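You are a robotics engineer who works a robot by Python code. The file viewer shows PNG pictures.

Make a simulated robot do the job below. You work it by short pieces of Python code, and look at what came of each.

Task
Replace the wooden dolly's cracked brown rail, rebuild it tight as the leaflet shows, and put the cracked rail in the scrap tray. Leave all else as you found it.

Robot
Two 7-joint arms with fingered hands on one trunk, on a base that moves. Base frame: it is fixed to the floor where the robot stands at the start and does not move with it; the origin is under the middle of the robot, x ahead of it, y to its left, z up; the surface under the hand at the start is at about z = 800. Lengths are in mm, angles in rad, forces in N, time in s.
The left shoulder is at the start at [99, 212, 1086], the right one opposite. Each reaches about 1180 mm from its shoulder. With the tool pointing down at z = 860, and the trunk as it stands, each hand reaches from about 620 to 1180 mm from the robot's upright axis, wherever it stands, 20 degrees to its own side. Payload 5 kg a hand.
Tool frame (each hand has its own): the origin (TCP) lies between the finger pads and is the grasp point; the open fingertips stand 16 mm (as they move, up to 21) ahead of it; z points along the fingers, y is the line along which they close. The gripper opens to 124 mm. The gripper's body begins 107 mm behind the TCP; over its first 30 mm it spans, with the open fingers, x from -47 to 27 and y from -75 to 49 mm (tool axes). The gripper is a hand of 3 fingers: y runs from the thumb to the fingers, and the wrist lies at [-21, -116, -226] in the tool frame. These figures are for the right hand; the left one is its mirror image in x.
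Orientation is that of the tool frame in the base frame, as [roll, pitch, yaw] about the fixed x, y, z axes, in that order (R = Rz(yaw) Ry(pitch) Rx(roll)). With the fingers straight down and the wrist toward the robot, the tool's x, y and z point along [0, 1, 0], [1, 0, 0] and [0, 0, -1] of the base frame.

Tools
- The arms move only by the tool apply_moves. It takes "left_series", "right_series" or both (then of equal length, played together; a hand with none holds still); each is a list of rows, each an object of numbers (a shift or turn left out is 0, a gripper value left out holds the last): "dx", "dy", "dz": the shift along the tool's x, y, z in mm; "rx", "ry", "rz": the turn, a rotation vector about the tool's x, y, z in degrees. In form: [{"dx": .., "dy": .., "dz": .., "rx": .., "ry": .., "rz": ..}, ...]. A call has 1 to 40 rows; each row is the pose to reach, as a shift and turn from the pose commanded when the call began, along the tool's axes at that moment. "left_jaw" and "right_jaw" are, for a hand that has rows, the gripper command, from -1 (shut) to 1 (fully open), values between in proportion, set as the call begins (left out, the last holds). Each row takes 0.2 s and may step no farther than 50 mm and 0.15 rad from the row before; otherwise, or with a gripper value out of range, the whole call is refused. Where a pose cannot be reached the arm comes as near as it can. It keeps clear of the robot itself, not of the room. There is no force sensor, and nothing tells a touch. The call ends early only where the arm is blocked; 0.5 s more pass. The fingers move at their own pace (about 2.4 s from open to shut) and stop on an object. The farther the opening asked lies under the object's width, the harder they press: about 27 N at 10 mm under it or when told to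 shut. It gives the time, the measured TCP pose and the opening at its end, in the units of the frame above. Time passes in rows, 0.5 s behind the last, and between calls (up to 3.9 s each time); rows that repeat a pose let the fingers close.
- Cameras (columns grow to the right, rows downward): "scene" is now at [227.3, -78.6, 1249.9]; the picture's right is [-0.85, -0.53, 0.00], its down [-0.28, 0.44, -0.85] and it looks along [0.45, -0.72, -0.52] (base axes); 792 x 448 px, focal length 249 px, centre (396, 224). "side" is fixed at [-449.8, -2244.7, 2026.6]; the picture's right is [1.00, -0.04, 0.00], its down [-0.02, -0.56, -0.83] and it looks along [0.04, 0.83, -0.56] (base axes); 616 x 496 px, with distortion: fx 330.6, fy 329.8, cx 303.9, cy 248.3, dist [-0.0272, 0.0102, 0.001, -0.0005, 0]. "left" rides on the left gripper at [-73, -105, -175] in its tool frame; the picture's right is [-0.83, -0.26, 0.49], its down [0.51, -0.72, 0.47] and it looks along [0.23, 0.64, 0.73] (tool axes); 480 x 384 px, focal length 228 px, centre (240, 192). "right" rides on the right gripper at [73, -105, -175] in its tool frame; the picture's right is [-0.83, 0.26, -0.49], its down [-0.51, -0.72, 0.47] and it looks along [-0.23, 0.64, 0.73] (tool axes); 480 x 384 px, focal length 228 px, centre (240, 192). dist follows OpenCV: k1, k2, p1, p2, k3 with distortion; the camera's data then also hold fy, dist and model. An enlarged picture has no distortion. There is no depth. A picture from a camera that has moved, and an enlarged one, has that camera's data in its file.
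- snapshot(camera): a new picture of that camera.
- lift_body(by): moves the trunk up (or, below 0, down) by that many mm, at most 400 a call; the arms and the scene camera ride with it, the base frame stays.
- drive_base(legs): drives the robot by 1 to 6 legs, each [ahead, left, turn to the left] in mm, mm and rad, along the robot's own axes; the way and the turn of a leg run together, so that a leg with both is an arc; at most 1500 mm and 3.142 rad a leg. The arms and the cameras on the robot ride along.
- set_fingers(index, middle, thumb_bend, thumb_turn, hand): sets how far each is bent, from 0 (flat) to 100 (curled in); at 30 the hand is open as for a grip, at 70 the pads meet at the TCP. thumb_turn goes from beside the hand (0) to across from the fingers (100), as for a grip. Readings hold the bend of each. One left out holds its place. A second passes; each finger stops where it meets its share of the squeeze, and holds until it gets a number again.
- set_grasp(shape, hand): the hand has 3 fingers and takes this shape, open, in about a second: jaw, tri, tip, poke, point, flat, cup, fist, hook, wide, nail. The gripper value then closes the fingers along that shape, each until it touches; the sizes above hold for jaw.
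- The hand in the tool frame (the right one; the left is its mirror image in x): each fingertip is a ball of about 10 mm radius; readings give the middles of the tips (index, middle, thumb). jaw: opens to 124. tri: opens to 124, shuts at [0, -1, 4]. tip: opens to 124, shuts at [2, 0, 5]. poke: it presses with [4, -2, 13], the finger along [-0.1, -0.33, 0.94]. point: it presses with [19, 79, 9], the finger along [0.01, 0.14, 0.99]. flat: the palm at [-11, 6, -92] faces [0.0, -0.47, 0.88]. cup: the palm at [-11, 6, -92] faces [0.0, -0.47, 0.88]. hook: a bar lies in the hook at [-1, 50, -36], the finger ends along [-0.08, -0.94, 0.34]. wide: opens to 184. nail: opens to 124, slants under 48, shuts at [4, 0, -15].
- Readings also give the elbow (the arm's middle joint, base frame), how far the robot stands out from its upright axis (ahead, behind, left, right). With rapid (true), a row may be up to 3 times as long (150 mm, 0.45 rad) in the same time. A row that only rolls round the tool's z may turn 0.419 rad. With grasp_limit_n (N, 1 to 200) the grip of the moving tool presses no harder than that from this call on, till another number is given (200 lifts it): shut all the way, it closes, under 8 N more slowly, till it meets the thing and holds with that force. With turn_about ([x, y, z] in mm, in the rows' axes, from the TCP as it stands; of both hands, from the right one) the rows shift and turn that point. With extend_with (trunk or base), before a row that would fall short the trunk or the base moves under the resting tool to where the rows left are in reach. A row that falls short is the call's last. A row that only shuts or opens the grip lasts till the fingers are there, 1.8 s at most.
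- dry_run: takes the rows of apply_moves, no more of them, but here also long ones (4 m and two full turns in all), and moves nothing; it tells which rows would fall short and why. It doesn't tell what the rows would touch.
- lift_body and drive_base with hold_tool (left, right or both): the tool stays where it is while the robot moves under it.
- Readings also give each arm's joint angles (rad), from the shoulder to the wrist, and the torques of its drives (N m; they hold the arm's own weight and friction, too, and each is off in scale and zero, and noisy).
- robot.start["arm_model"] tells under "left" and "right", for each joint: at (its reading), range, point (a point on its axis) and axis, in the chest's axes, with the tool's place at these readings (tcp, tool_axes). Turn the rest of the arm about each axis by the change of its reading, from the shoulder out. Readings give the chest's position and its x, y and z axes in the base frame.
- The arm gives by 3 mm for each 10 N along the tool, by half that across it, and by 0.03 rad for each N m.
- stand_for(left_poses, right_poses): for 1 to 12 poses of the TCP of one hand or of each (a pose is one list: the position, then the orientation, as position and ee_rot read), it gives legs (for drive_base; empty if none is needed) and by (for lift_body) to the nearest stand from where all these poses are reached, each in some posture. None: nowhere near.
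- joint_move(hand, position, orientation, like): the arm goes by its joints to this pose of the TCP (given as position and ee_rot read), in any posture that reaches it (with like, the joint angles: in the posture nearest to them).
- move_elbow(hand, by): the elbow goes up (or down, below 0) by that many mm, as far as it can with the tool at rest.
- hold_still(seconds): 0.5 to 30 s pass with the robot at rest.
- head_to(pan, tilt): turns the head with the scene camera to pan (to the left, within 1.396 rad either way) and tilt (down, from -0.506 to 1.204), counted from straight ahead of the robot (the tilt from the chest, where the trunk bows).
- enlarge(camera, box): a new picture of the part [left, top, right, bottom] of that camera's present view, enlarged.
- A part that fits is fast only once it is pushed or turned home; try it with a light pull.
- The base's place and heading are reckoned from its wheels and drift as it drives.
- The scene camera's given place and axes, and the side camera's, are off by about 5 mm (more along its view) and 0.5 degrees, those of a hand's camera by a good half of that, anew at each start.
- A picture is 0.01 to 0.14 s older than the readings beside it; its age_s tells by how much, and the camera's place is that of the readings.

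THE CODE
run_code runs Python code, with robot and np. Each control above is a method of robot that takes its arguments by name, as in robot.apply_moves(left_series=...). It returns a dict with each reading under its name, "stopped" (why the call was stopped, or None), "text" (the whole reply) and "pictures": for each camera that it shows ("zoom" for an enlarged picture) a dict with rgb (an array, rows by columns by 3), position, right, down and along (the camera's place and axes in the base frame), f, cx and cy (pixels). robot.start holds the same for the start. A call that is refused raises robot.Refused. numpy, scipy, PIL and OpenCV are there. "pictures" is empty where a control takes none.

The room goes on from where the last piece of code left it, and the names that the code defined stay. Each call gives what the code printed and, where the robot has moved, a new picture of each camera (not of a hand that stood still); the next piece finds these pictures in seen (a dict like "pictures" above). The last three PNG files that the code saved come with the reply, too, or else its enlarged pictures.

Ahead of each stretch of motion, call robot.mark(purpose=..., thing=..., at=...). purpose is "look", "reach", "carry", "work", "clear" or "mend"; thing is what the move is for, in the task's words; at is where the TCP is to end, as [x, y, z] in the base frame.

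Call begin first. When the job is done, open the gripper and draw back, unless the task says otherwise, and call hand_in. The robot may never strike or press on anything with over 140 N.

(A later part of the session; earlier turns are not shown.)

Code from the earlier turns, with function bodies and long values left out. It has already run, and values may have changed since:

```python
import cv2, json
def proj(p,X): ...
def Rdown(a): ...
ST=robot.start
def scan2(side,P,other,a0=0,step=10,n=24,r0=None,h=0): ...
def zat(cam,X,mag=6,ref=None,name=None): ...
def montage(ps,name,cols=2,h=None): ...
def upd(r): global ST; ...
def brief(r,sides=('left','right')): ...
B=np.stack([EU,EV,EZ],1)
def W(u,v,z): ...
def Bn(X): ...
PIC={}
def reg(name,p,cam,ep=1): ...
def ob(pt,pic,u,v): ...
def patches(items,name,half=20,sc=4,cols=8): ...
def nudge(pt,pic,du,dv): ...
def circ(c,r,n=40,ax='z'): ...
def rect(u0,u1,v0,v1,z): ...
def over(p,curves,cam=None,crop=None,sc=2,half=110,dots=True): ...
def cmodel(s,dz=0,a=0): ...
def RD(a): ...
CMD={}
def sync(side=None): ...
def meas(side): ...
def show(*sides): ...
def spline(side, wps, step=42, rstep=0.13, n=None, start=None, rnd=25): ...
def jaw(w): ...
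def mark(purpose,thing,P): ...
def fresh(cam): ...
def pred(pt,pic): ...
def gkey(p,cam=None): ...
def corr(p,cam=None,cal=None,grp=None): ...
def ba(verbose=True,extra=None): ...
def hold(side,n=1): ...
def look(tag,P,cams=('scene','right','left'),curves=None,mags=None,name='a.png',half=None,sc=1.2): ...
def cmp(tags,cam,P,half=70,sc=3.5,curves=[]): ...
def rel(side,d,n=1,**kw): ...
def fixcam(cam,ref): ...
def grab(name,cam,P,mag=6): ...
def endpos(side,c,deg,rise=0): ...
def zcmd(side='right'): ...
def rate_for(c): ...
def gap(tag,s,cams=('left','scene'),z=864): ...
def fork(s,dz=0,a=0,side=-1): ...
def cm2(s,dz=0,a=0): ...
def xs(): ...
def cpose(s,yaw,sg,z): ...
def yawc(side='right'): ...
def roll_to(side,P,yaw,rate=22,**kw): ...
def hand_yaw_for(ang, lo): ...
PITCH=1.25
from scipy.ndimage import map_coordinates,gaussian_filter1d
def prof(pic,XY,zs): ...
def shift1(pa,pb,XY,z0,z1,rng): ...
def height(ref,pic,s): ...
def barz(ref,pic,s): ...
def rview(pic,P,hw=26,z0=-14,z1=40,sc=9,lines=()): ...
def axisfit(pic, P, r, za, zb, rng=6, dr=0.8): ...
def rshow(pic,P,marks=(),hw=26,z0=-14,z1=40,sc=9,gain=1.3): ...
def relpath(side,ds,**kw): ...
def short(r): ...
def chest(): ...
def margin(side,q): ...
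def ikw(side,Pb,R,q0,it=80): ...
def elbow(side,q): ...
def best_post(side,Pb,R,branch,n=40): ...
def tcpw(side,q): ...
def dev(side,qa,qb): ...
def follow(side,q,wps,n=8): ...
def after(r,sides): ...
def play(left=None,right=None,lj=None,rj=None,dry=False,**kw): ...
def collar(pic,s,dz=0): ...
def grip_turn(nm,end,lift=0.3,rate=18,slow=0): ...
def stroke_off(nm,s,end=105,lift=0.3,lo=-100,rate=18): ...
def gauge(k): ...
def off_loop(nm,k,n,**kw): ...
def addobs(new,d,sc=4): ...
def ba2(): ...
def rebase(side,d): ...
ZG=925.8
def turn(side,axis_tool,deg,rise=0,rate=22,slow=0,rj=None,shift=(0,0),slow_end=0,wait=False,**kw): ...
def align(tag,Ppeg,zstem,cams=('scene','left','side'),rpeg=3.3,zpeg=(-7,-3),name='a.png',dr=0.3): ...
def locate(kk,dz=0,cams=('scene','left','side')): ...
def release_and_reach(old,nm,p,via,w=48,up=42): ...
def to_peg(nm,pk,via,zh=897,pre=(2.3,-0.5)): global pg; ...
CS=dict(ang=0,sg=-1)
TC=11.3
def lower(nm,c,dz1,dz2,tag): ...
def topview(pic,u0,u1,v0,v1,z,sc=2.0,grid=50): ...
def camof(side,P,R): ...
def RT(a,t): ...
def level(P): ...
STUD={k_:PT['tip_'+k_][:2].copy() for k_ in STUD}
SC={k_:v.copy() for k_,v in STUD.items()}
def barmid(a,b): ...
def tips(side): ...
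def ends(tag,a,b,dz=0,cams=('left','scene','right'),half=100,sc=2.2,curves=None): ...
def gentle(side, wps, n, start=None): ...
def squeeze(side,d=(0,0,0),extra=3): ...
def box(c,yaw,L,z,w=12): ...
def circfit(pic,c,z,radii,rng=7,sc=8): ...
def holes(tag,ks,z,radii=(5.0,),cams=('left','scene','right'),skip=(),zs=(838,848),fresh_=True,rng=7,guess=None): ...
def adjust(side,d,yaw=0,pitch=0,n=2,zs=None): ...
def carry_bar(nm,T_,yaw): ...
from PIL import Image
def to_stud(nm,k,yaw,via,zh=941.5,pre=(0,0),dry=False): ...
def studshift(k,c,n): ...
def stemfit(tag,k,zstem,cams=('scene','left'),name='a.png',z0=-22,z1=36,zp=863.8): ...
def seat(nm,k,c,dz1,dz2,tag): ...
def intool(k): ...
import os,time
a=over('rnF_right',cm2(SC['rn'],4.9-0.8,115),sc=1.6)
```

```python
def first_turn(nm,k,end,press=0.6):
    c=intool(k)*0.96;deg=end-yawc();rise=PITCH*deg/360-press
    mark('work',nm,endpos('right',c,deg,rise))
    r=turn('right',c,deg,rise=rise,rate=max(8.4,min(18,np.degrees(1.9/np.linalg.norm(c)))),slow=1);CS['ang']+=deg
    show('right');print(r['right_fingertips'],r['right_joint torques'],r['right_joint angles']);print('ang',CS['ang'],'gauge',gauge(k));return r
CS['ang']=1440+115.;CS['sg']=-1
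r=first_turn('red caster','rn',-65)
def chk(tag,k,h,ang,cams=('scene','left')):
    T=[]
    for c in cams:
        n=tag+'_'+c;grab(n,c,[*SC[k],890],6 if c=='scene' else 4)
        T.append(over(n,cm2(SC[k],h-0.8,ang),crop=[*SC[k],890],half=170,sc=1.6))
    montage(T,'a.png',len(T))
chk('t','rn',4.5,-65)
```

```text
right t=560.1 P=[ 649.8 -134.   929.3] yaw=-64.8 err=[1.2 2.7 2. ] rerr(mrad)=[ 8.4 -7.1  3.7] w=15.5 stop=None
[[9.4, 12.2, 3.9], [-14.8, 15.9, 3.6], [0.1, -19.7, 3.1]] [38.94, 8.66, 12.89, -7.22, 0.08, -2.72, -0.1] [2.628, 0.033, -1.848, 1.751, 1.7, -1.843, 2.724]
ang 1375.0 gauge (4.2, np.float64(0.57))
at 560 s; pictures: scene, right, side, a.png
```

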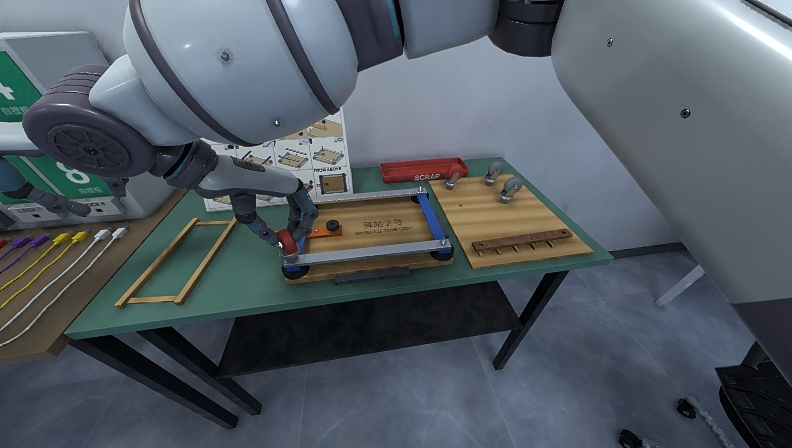

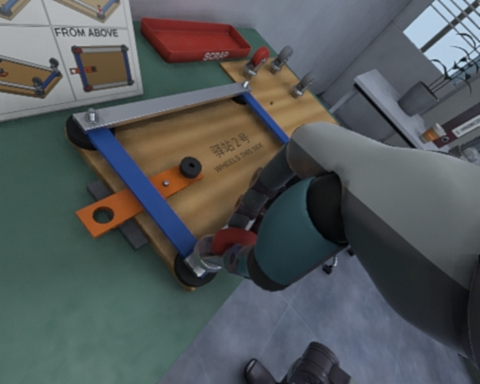

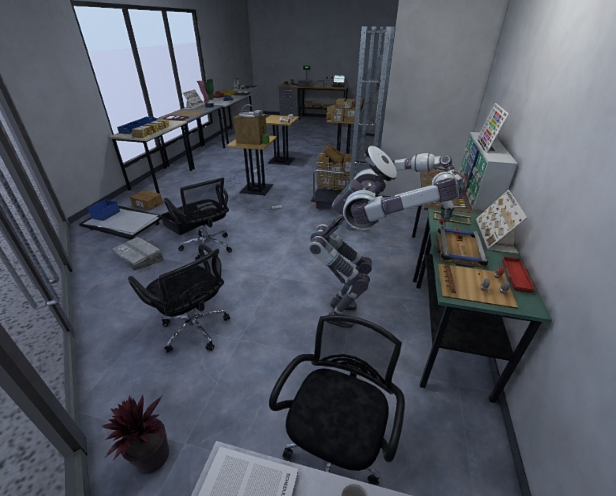

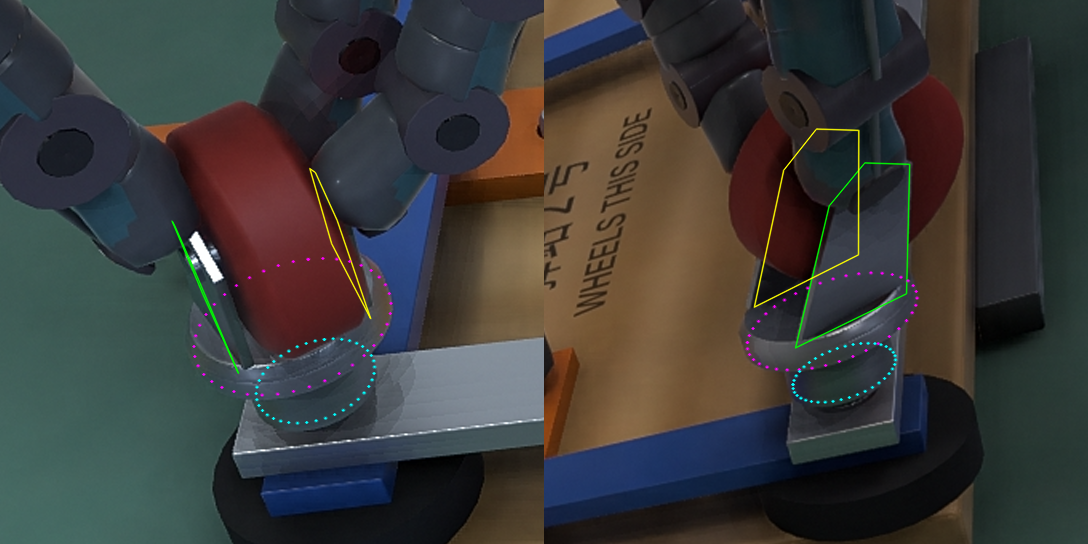

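```python
def stroke_on(nm,k,end=-65,lift=-0.3,rate=18):
    yaw,sg=hand_yaw_for(CS['ang'],end+100);p=cpose(SC[k],yaw,sg,ZG-0.5+CS['h'])[0]
    mark('reach',nm,p);r=roll_to('right',p,yaw,rj=jaw(70),wait=True);CS['sg']=sg
    if r['bad']: return r
    print('   open err',meas('right')[0]-Bn(CMD['right'][0]),round(meas('right')[1],1),'gauge',gauge(k),end=' | ')
    a0=CS['ang'];r=grip_turn(nm,end,lift,rate);CS['h']+=PITCH*(CS['ang']-a0)/360;return r
def on_loop(nm,k,n,**kw):
    for i in range(n):
        r=stroke_on(nm,k,**kw)
        if r['bad']: return False
        h,c=gauge(k);print('   height %.1f (expected %.1f) match %.2f w %.1f'%(h,CS['h'],c,r['right_gripper_width']),r['right_joint torques'][-3:])
        f=r['right_fingertips']
        if abs(h-CS['h'])>1.0 or r['right_gripper_width']>19 or r['right_gripper_width']<9 or abs(f[0][1]-f[1][1])>7: print('CHECK');return False
    return True
CS['h']=4.3
ok=on_loop('red caster','rn',2)
chk('t','rn',CS['h'],CS['ang'])
```

```text
open err [ 1.3  0.2 -0.5] 115.2 gauge (4.4, np.float64(0.65)) | t=572.6 ang=1195 sg=1 yaw=-65.1 e_end=[-0.   2.3  0.4] tips y=16.3,18.1,-17.5 q2=0.005 elbow z=1255.8
   height 3.6 (expected 3.7) match 0.68 w 15.4 [-0.96, -2.09, 0.11]
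   open err [ 1.1 -0.1  1.2] 115.1 gauge (3.7, np.float64(0.8)) | t=582.9 ang=1015 sg=-1 yaw=-65.0 e_end=[0.7 1.8 1.7] tips y=16.2,18.1,-16.6 q2=0.024 elbow z=1272.3
   height 3.3 (expected 3.0) match 0.57 w 15.2 [-0.62, -3.31, 0.0]
at 583 s; pictures: scene, right, side, a.png
```

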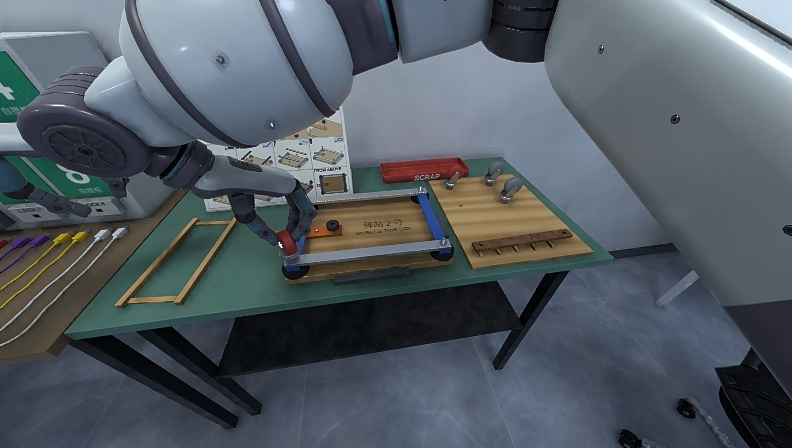

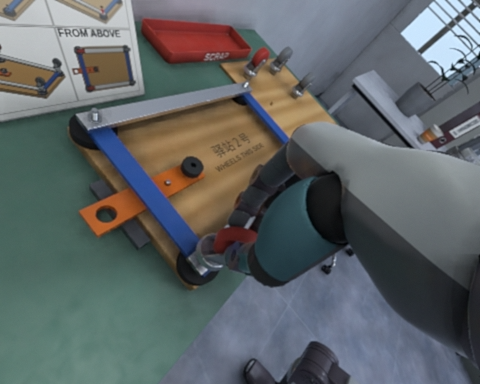

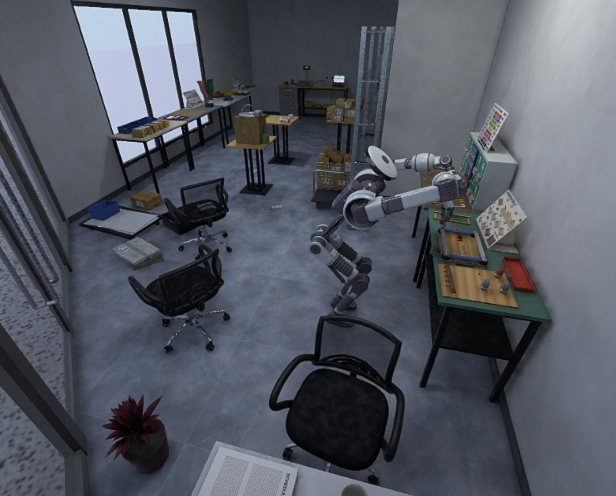

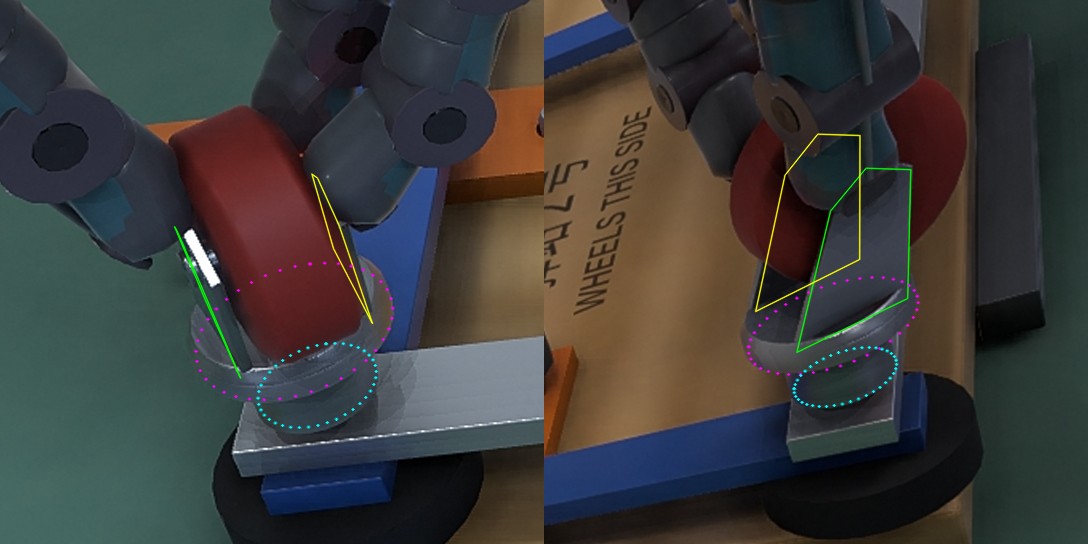

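```python
am=robot.start['arm_model']['right']
try: print([j['range'] for j in am['joints']])
except Exception as e: print(am)
print(ST['right_joint angles'])
CS['h']=3.2
ok=on_loop('red caster','rn',4)
print(ST['right_joint angles'])
chk('t','rn',CS['h'],CS['ang'])
```

```text
{'at': [1.28945, 2.25462, -0.87424, 2.08183, 2.05233, -0.60737, -0.07697], 'range': [[-1.15192, 2.96706], [-0.40143, 2.56563], [-2.56563, 2.56563], [0.03491, 2.51327], [-2.86234, 2.86234], [-2.00713, 2.00713], [-3.00197, 3.00197]], 'point': [[20.0, -128.0, 0.0], [20.0, -211.7, 0.0], [-67.1, -323.0, 25.2], [-243.5, -600.0, 100.1], [-115.0, -638.9, 157.0], [170.4, -652.1, 249.5], [223.1, -652.0, 233.6]], 'axis': [[0.0, -1.0, 0.0], [-0.2777, 0.0, -0.9607], [-0.6069, -0.7751, 0.1755], [-0.2647, 0.4053, 0.875], [0.9505, -0.0437, 0.3077], [-0.0219, -0.997, -0.0741], [0.9574, 0.0005, -0.2887]], 'slides': [False, False, False, False, False, False, False], 'tcp': [397.1, -630.6, 136.0], 'tool_axes': [[-0.0003, 1.0, 0.0005], [0.8068, 0.0, 0.5909], [0.5909, 0.0006, -0.8068]]}
[2.616, 0.024, -1.84, 1.738, 1.695, -1.861, 2.724]
   open err [ 1.   0.2 -0.2] 115.0 gauge (3.3, np.float64(0.69)) | t=595.1 ang=835 sg=1 yaw=-65.0 e_end=[-0.4  1.6 -0.4] tips y=16.0,16.9,-17.6 q2=0.009 elbow z=1260.3
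   height 2.6 (expected 2.6) match 0.68 w 15.6 [-1.32, -1.97, 0.1]
   open err [ 0.8 -0.2  1.1] 115.1 gauge (2.7, np.float64(0.81)) | t=605.8 ang=655 sg=-1 yaw=-65.0 e_end=[ 2.   2.7 -0.5] tips y=16.3,18.1,-17.1 q2=0.028 elbow z=1268.5
   height 2.1 (expected 2.0) match 0.63 w 16.0 [0.43, -3.47, -0.15]
   open err [ 1.2  0.2 -0.1] 115.1 gauge (2.1, np.float64(0.69)) | t=617.9 ang=475 sg=1 yaw=-65.1 e_end=[ 1.4  2.8 -0.6] tips y=15.2,16.6,-18.0 q2=0.002 elbow z=1265.6
   height 1.4 (expected 1.3) match 0.66 w 15.7 [-1.16, -2.53, 0.07]
   open err [ 1.  -0.9  1.2] 114.8 gauge (1.6, np.float64(0.84)) | t=628.1 ang=295 sg=-1 yaw=-65.1 e_end=[1.6 2.1 0. ] tips y=17.3,18.6,-17.4 q2=0.019 elbow z=1273.1
   height 1.0 (expected 0.7) match 0.54 w 15.1 [-0.53, -2.86, -0.06]
[2.621, 0.019, -1.847, 1.737, 1.702, -1.852, 2.73]
at 628 s; pictures: scene, side, a.png
```

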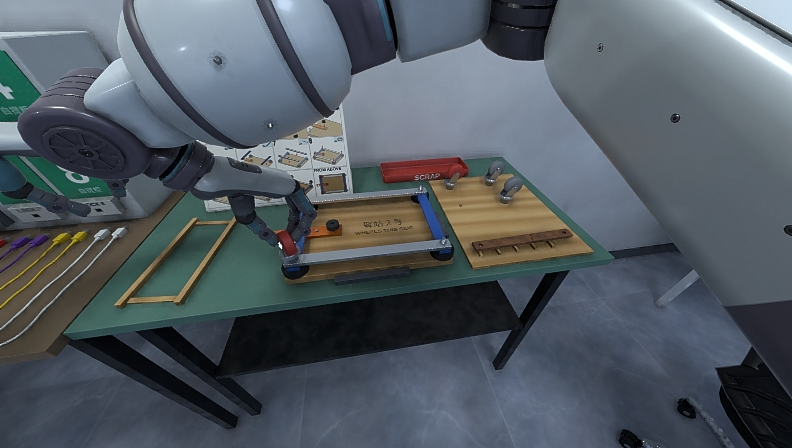

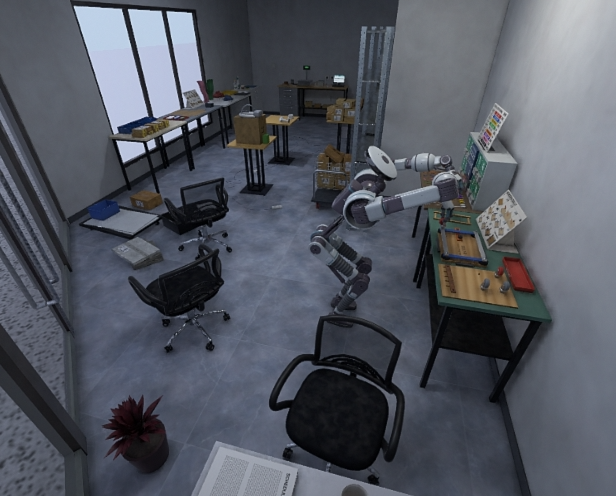

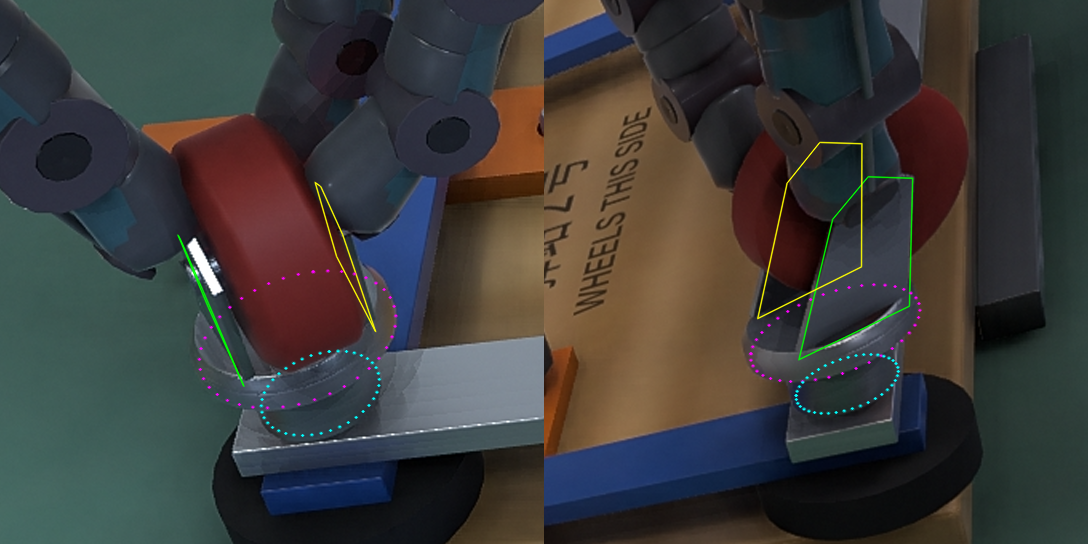

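```python
def more(nm,deg,rate=8.4,rise=None):
    rise=PITCH*deg/360 if rise is None else rise
    mark('work',nm,endpos('right',xs(),deg,rise))
    r=turn('right',xs(),deg,rise=rise,rate=rate);CS['ang']+=deg;CS['h']+=rise
    f=r['right_fingertips'];P,a,_=meas('right')
    print(f"t={r['time']} ang={CS['ang']:.0f} yaw={a:.1f} (cmd {yawc():.1f}) e={P-Bn(CMD['right'][0])} tips={f} w={r['right_gripper_width']} tq={r['right_joint torques'][-3:]}");return r
def loaded(r):
    f=r['right_fingertips'];return abs(f[0][1]-f[1][1])>5 or r['right_gripper_width']>19
CS['h']=0.9
yaw,sg=hand_yaw_for(CS['ang'],35);p=cpose(SC['rn'],yaw,sg,ZG-0.5+CS['h'])[0]
mark('reach','red caster',p);r=roll_to('right',p,yaw,rj=jaw(70),wait=True);CS['sg']=sg
print(gauge('rn'))
r=grip_turn('red caster',-20,lift=-0.3);CS['h']-=0.47;print(r['right_fingertips'],r['right_gripper_width'],r['right_joint torques'][-3:])
if not loaded(r) and not r['bad']:
    r=more('red caster',-45)
print(gauge('rn'))
chk('t','rn',CS['h'],CS['ang'])
```

```text
(0.9, np.float64(0.59))
t=639.5 ang=160 sg=1 yaw=-20.0 e_end=[ 0.4  2.5 -0. ] tips y=15.1,17.5,-18.6 q2=0.155 elbow z=1253.4
[[8.6, 15.1, 4.5], [-15.1, 17.5, 5.0], [1.7, -18.6, 2.6]] 16.3 [-1.17, -1.49, -0.11]
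t=641.2 ang=115 yaw=-65.2 (cmd -65.0) e=[0.8 1.  1.4] tips=[[8.6, 15.1, 4.5], [-14.8, 16.0, 5.2], [-0.7, -19.2, 2.7]] w=16.3 tq=[-0.25, -2.17, -0.19]
(0.2, np.float64(0.72))
at 641 s; pictures: scene, right, side, a.png
```

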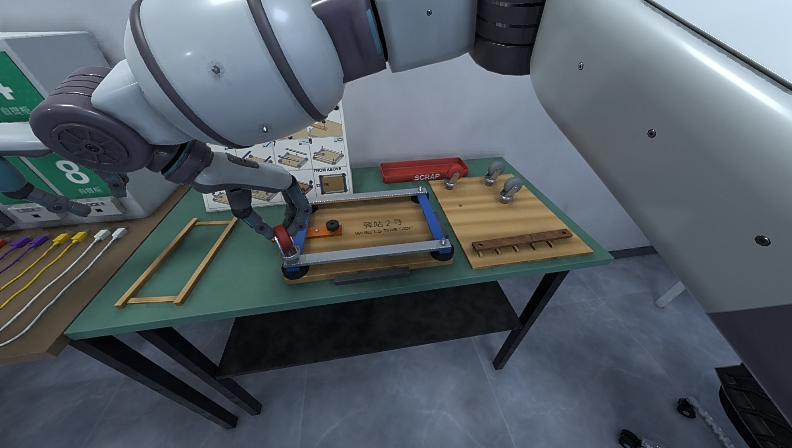

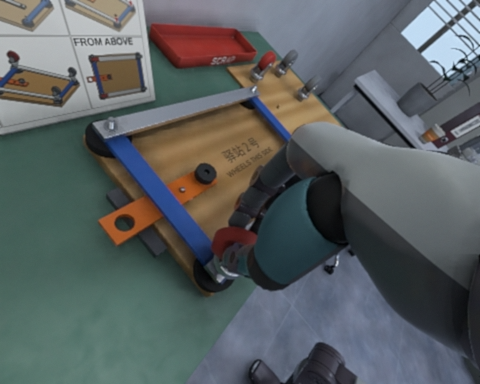

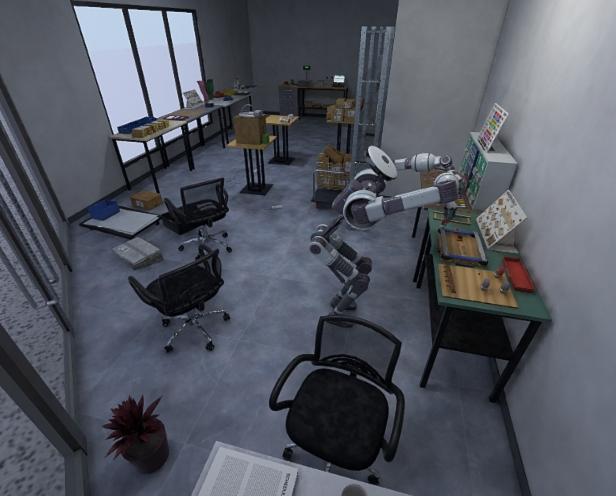

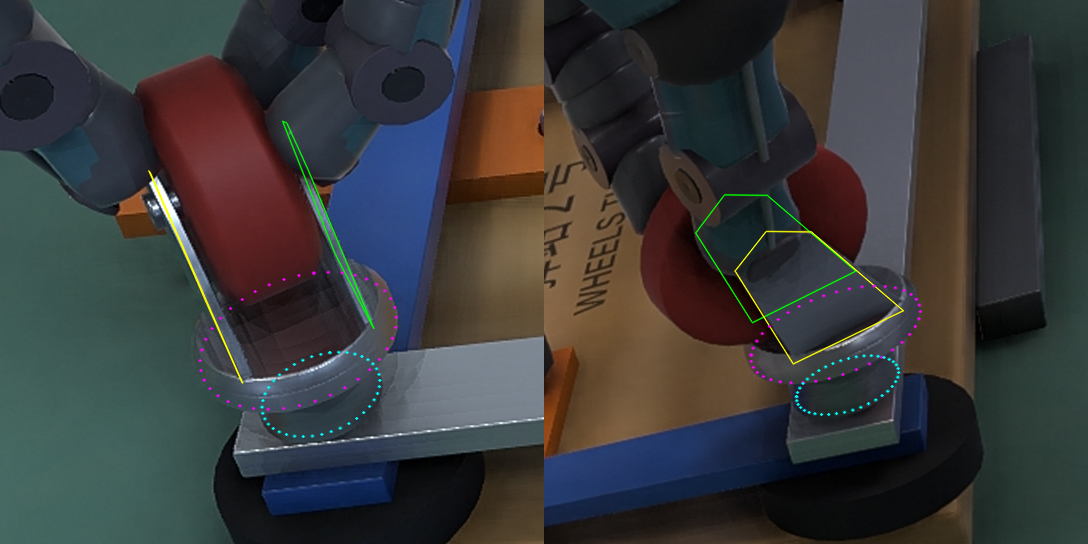

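```python
CS['h']=0.3
yaw,sg=hand_yaw_for(CS['ang'],35);p=cpose(SC['rn'],yaw,sg,ZG-0.5+CS['h'])[0]
mark('reach','red caster',p);r=roll_to('right',p,yaw,rj=jaw(70),wait=True);CS['sg']=sg
print(gauge('rn'))
r=grip_turn('red caster',70,lift=-0.3,rate=9);print(r['right_fingertips'],r['right_gripper_width'],r['right_joint torques'][-3:])
for i in range(2):
    if loaded(r) or r['bad']: break
    r=more('red caster',-40)
print(gauge('rn'))
chk('t','rn',0,CS['ang'])
```

```text
(0.3, np.float64(0.83))
t=650.0 ang=70 sg=-1 yaw=70.4 e_end=[-0.   2.9  1.1] tips y=15.8,21.7,-17.0 q2=0.483 elbow z=1190.3
[[10.2, 15.8, 4.6], [-15.9, 21.7, 5.0], [-1.3, -17.0, 3.2]] 14.2 [-0.14, -0.38, -0.12]
(0.4, np.float64(0.91))
at 650 s; pictures: scene, right, side, a.png
```

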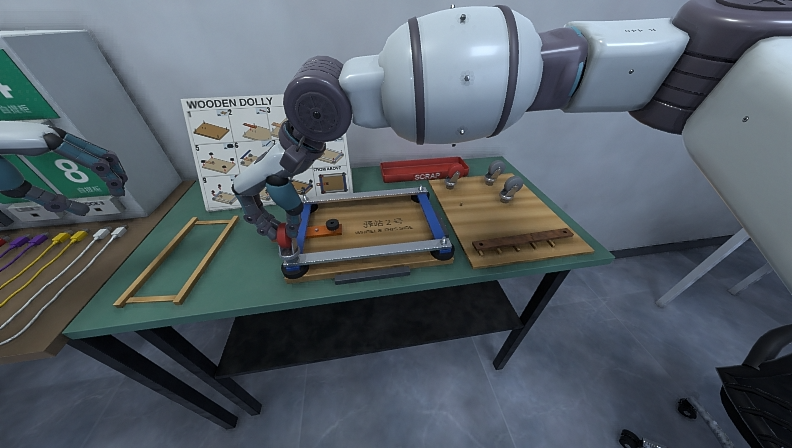

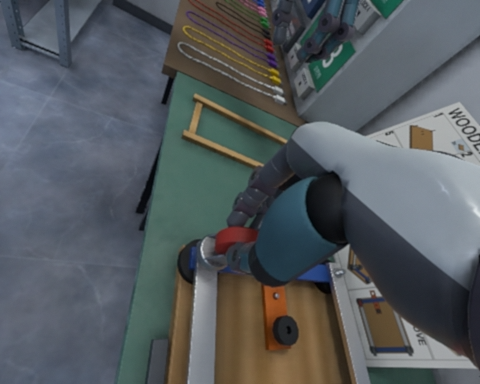

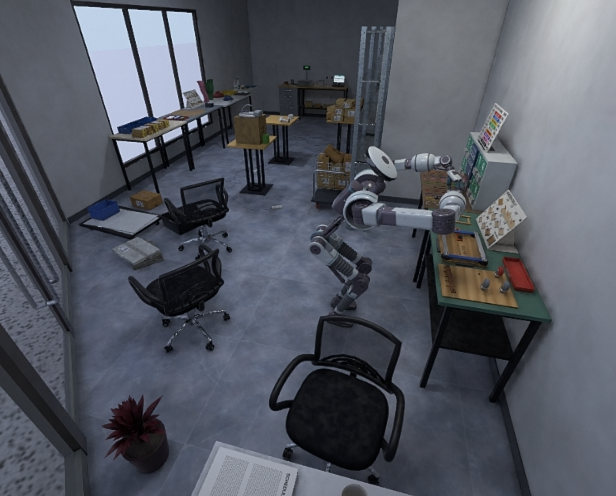

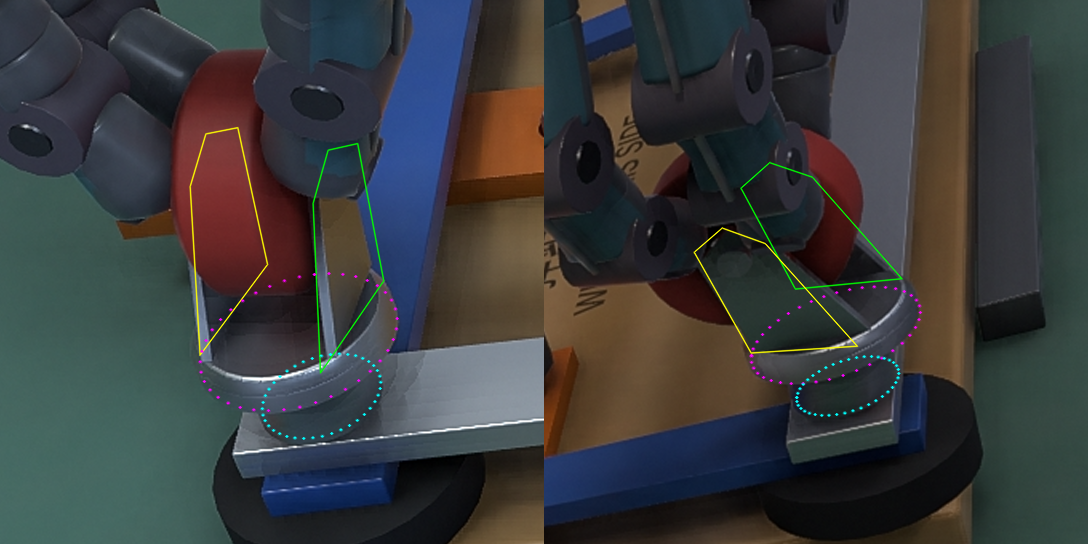

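```python
def forkang(tag,k,a0,h=0,rng=45,cams=('scene','left')):
    from scipy.ndimage import map_coordinates
    A=np.arange(a0-15,a0+rng+1,1.0);S=np.zeros(len(A))
    for c in cams:
        q=corr(PIC[tag+'_'+c]);g=np.log(np.asarray(q['rgb']).astype(np.float32)+15);g=cv2.GaussianBlur(g,(0,0),1.5)
        gx=cv2.Sobel(g,cv2.CV_32F,1,0);gy=cv2.Sobel(g,cv2.CV_32F,0,1);Sc=[]
        for a in A:
            tot=0
            for sd in(-1,1):
                F=fork(SC[k],h-0.8,a,sd)
                for i,j in((0,1),(3,4),(4,0)):
                    t=np.linspace(0.05,0.7 if i==0 else 0.95,20)[:,None] if i!=3 else np.linspace(0.3,0.95,20)[:,None]
                    uv=proj(q,(F[i]*(1-t)+F[j]*t)@B.T);d=uv[-1]-uv[0];L=np.linalg.norm(d);nn=np.array([d[1],-d[0]])/L
                    v=np.stack([map_coordinates(gx[...,ch]*nn[0]+gy[...,ch]*nn[1],[uv[:,1],uv[:,0]],order=1) for ch in range(3)],1)
                    tot+=np.sqrt(np.linalg.norm(v.mean(0)))*min(L,60)/60
            Sc.append(tot)
        Sc=np.array(Sc);S+=(Sc-Sc.mean())/Sc.std();print(c,A[np.argmax(gaussian_filter1d(Sc,1.5))],end='; ')
    return A[np.argmax(gaussian_filter1d(S,1.5))]
a=forkang('t','rn',70);print(a)
r=more('red caster',-20,rate=6,rise=0)
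chk('t2','rn',0,CS['ang']);a=forkang('t2','rn',CS['ang']);print(a)
chk('t2','rn',0,a)
```

```text
scene 71.0; left 87.0; 84.0
t=651.2 ang=50 yaw=51.0 (cmd 50.0) e=[1.2 4.  0.1] tips=[[10.1, 15.2, 4.4], [-15.9, 21.7, 5.0], [-2.2, -15.6, 3.2]] w=14.5 tq=[-0.51, -1.46, -0.11]
scene 57.0; left 71.0; 70.0
at 651 s; pictures: scene, right, side, a.png
```

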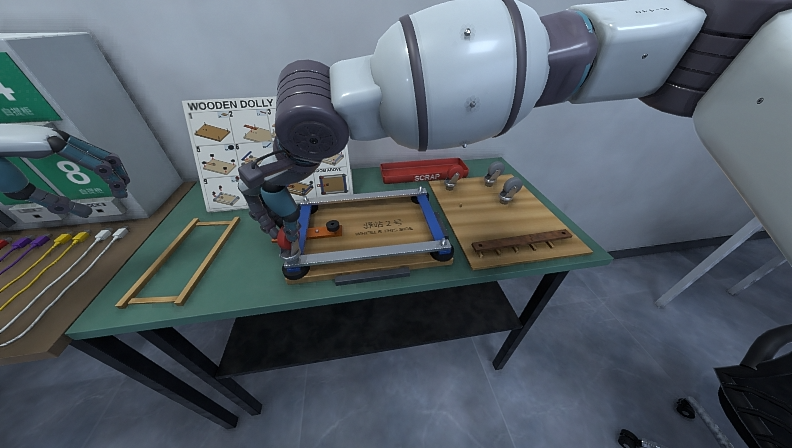

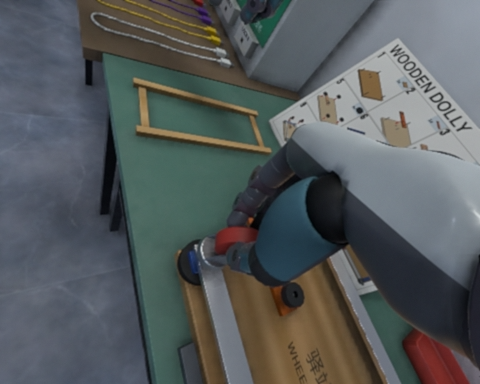

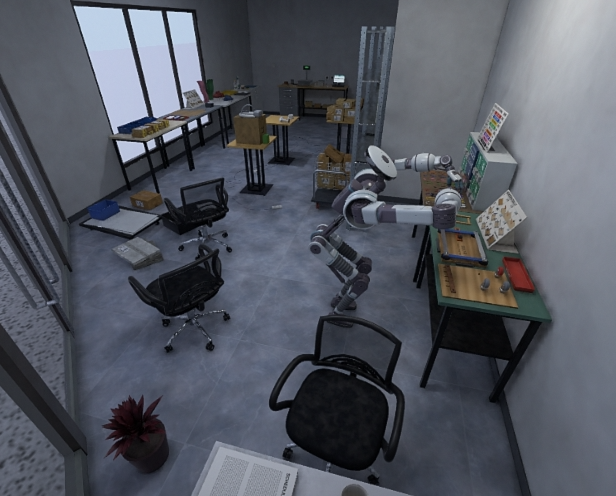

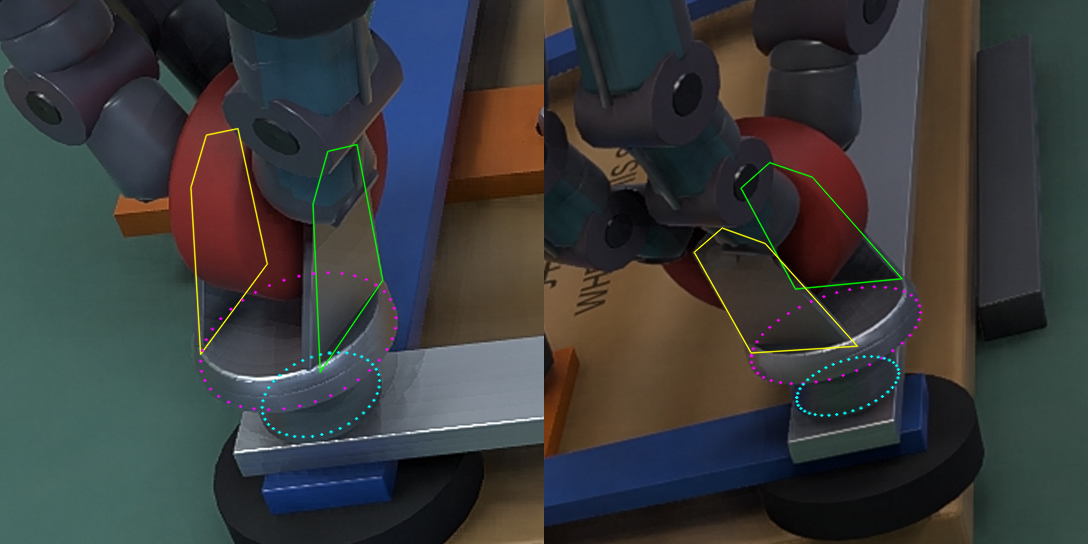

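```python
def tight_step(nm,k,deg,tag='t'):
    r=more(nm,deg,rate=7,rise=0);T=[]
    for c in('scene','left'): grab(tag+'_'+c,c,[*SC[k],890],6 if c=='scene' else 4)
    a=forkang(tag,k,CS['ang']);print(a,'gauge',gauge(k))
    grab(tag+'_right','right',[*SC[k],895],3)
    montage([over(tag+'_'+c,cm2(SC[k],-0.8,a),crop=[*SC[k],890],half=170,sc=1.6) for c in('scene','left','right')],'a.png',3);return r
r=tight_step('red caster','rn',-30)
```

```text
t=652.8 ang=20 yaw=21.6 (cmd 20.0) e=[1.8 4.7 0.8] tips=[[10.0, 14.1, 5.4], [-14.2, 23.9, 5.2], [-3.3, -17.2, 2.8]] w=15.5 tq=[0.13, -2.27, 0.15]
scene 40.0; left 53.0; 43.0 gauge (0.2, np.float64(0.87))
at 653 s; pictures: scene, right, side, a.png
```

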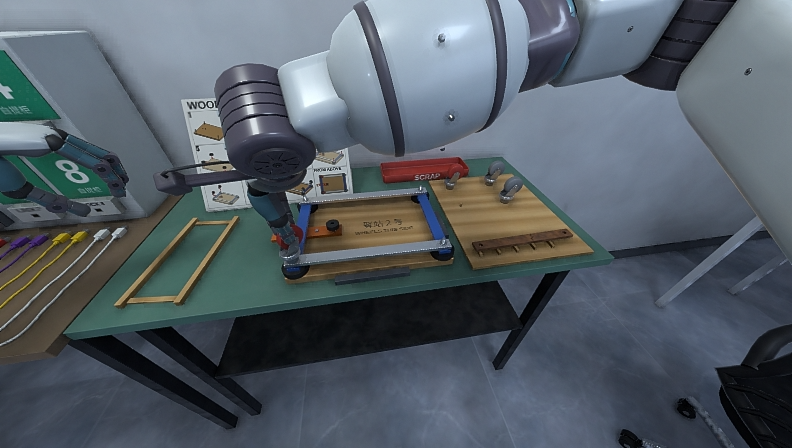

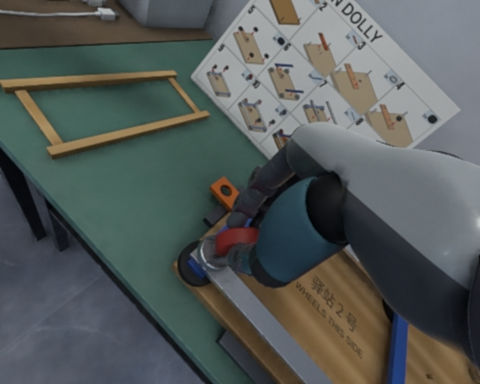

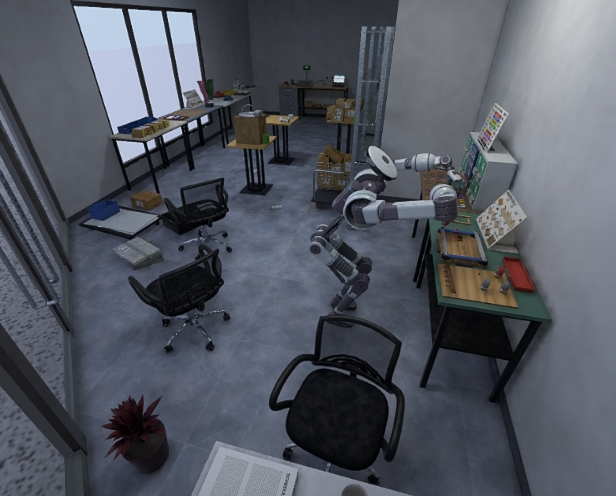

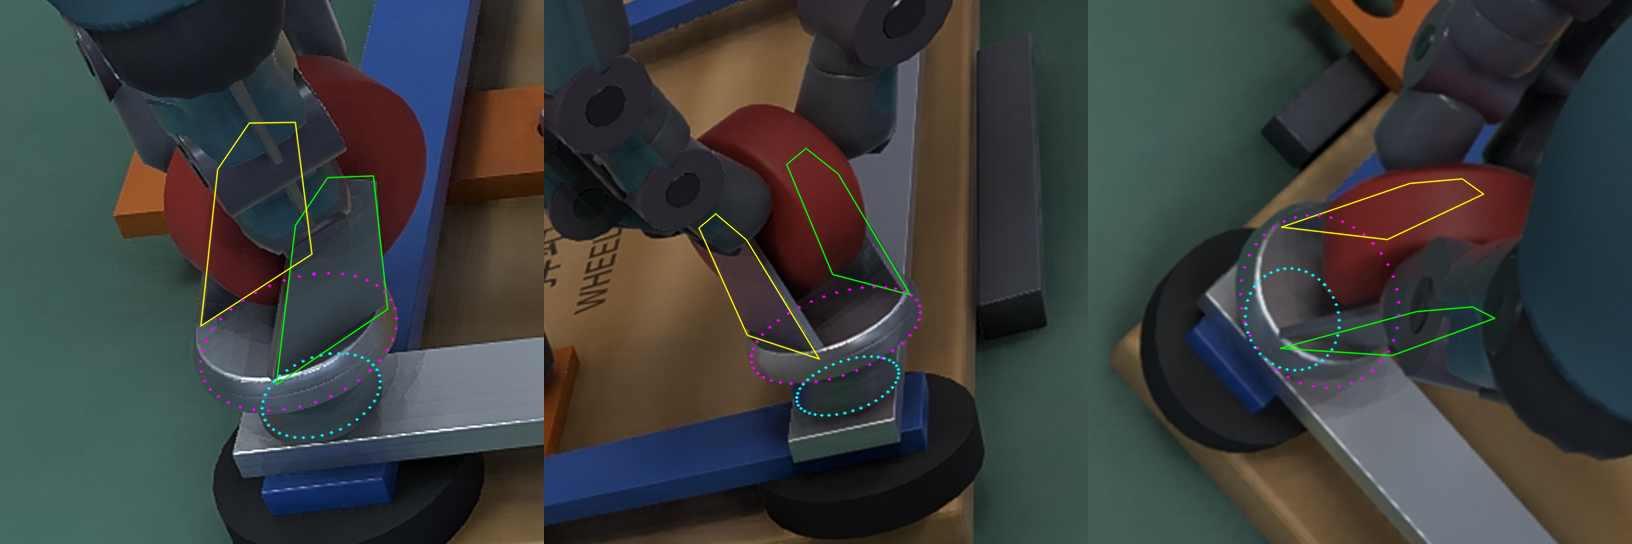

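```python
r=tight_step('red caster','rn',-25,'t2')
```

```text
t=654.3 ang=-5 yaw=-2.9 (cmd -5.0) e=[0.8 3.9 0.4] tips=[[8.3, 12.7, 3.7], [-15.5, 25.5, 4.8], [-5.3, -18.1, 3.0]] w=15.8 tq=[0.76, -2.46, 0.28]
scene 27.0; left 38.0; 38.0 gauge (-2.0, np.float64(0.54))
at 654 s; pictures: scene, right, side, a.png
```

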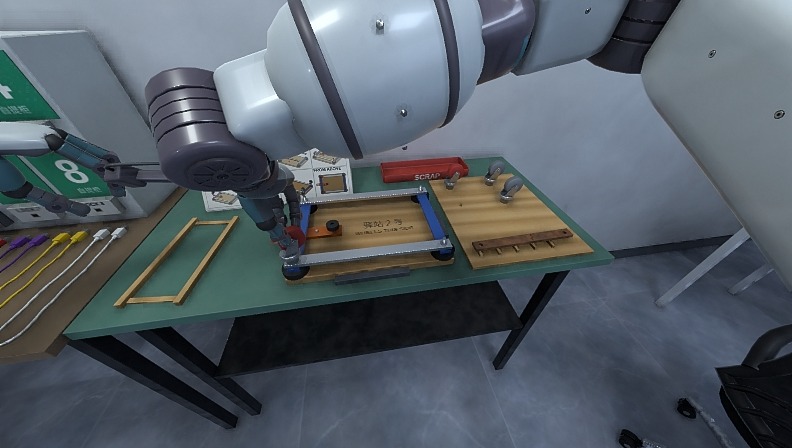

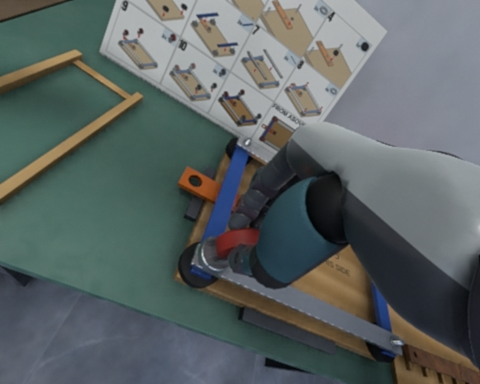

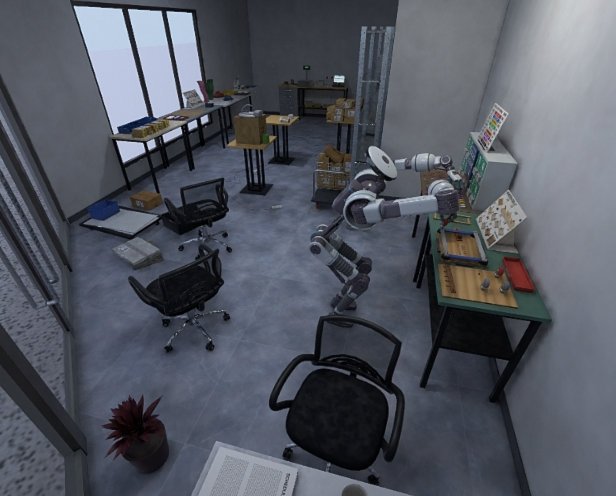

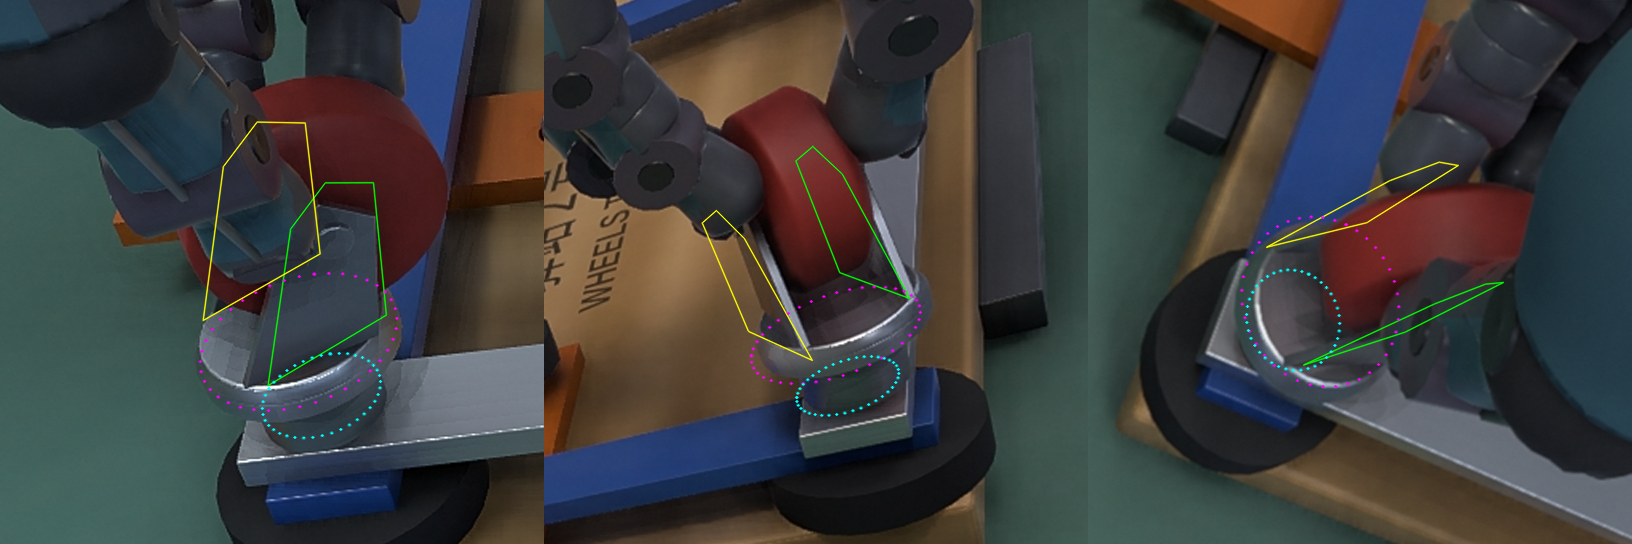

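```python
def tv_shift(ref,pic,c,z,hu=16,hv=16,rng=6,sc=6):
    f=lambda im:(lambda g:cv2.GaussianBlur(g,(0,0),1.5)-cv2.GaussianBlur(g,(0,0),8))(np.log(im.astype(np.float32).mean(2)+12))
    a=topview(ref,c[0]-hu,c[0]+hu,c[1]-hv,c[1]+hv,z,sc,0);b=topview(pic,c[0]-hu-rng,c[0]+hu+rng,c[1]-hv-rng,c[1]+hv+rng,z,sc,0)
    m=cv2.matchTemplate(f(b),f(a),cv2.TM_CCOEFF_NORMED);i,j=np.unravel_index(m.argmax(),m.shape)
    return np.array([-(i-rng*sc)/sc,-(j-rng*sc)/sc]),float(m.max())
STUD1={k:v.copy() for k,v in STUD.items()}
def dollyshift(ks,cams=('scene','left')):
    out={}
    for k in ks:
        for c in cams:
            grab(f'now_{k}_{c}',c,[*STUD1[k],870],6)
            d,q=tv_shift(f'stud_{k}_{c}',f'now_{k}_{c}',STUD1[k],850.5);out[k,c]=(d,q);print(k,c,d.round(1),round(q,2))
    return out
o=dollyshift(('rf','gn','gf'))
for c in('scene','left'):
    grab('now_rn_'+c,c,[*STUD1['rn'],870],6)
    print('rn',c,tv_shift('stud_rn_'+c,'now_rn_'+c,STUD1['rn']+([-26,2] if c=='scene' else [0,24]),838,hu=12,hv=22 if c=='scene' else 14))
print(SC is STUD)
```

```text
rf scene [-1.3  0.5] 0.81
rf left [-0.3 -2.8] 0.79
gn scene [ 0.  -0.7] 0.87
gn left [-0.5 -0.8] 0.11
gf scene [0.  0.5] 0.88
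gf left [ 1.3 -6. ] 0.8
rn scene (array([-1.7, -0.8]), 0.9375890493392944)
rn left (array([-2.2, -2.5]), 0.925075113773346)
False
at 654 s; pictures: 1205_zoom.png, 1206_zoom.png, 1207_zoom.png
```

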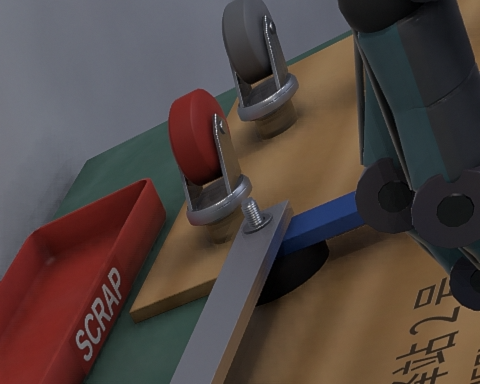

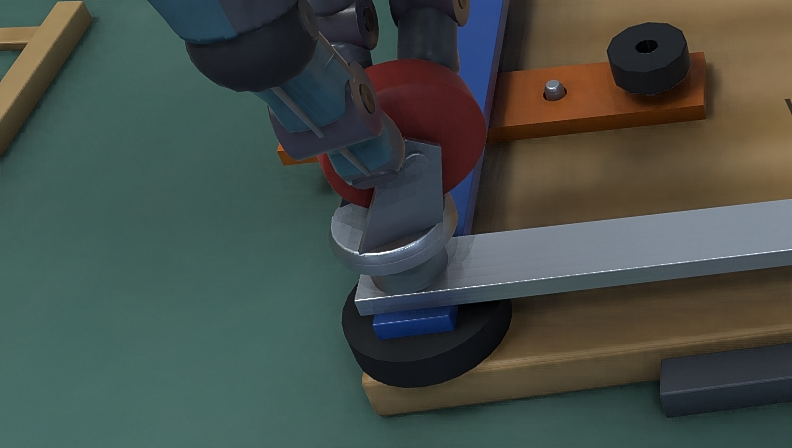

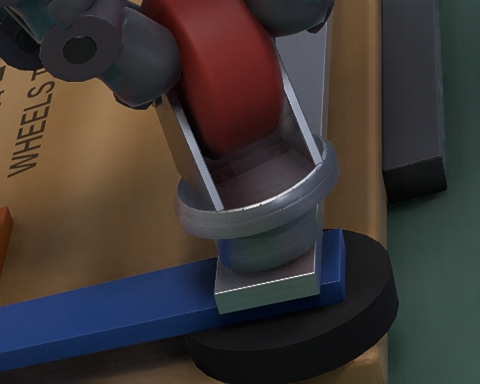

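```python
def setstuds(D):
    for k,d in D.items(): STUD[k]=STUD1[k]+np.array(d);SC[k]=STUD[k].copy()
setstuds({'rn':(-1.7,-0.7),'rf':(-1.5,0.5),'gn':(0,-0.7),'gf':(0,0.5)})
def studshift(k,c,n):
    a_,A,z,e=rview(f'stud_{k}_{c}',[*STUD1[k],863.8],hw=10,z0=-21,z1=-11,sc=10);b_,_,_,_=rview(n,[*STUD[k],863.8],hw=14,z0=-24,z1=-8,sc=10)
    f=lambda im:(lambda g:cv2.GaussianBlur(g,(0,0),2)-cv2.GaussianBlur(g,(0,0),10))(np.log(im.astype(np.float32).mean(2)+12))
    m=cv2.matchTemplate(f(b_),f(a_),cv2.TM_CCOEFF_NORMED);i,j=np.unravel_index(m.argmax(),m.shape)
    return (j-40)/10,-(i-30)/10,float(m.max())
def cinch(nm,k,deg,lag,rate=7,tag='t',gain=1.0):
    # turn about the stud, and end with the fingers centred on the lagging wheel
    P0,R0=CMD['right'];c=intool(k);la=np.radians(lag);want=np.array([-4.5-TC*CS['sg']*np.cos(la),-1+TC*CS['sg']*np.sin(la)])
    R1=RD(yawc()+deg);sh=(B.T@R1@np.r_[c-want,0])[:2]*gain;print('stud in tool',c,'want',want.round(1),'shift',sh.round(1))
    mark('work',nm,endpos('right',c,deg,0)+[sh[0],sh[1],0])
    r=turn('right',c,deg,rate=rate,shift=sh);CS['ang']+=deg
    f=r['right_fingertips'];P,a,_=meas('right')
    print(f"t={r['time']} ang={CS['ang']:.0f} yaw={a:.1f} (cmd {yawc():.1f}) e={P-Bn(CMD['right'][0])} tips={f} w={r['right_gripper_width']} tq={r['right_joint torques'][-3:]}")
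    for c in('scene','left','right'): grab(tag+'_'+c,c,[*SC[k],890],{'scene':6,'left':4,'right':3}[c])
    a=forkang(tag,k,CS['ang']+10);print(a,'gauge',gauge(k))
    montage([over(tag+'_'+c,cm2(SC[k],-0.8,a),crop=[*SC[k],890],half=170,sc=1.6) for c in('scene','left','right')],'a.png',3);return r
print(forkang('t2','rn',0))
r=cinch('red caster','rn',-25,28,gain=0.7)
```

```text
scene 25.0; left -1.0; 24.0
stud in tool [ 6.  -1.6] want [ 5.5 -6.3] shift [ 3.  -1.3]
t=655.8 ang=-30 yaw=-27.8 (cmd -30.0) e=[2.1 2.6 0.1] tips=[[10.6, 11.7, 4.4], [-16.7, 26.7, 5.6], [-6.9, -19.2, 3.3]] w=15.8 tq=[1.52, -2.82, 0.48]
scene 15.0; left 4.0; 4.0 gauge (-0.7, np.float64(0.82))
at 656 s; pictures: scene, right, side, a.png
```

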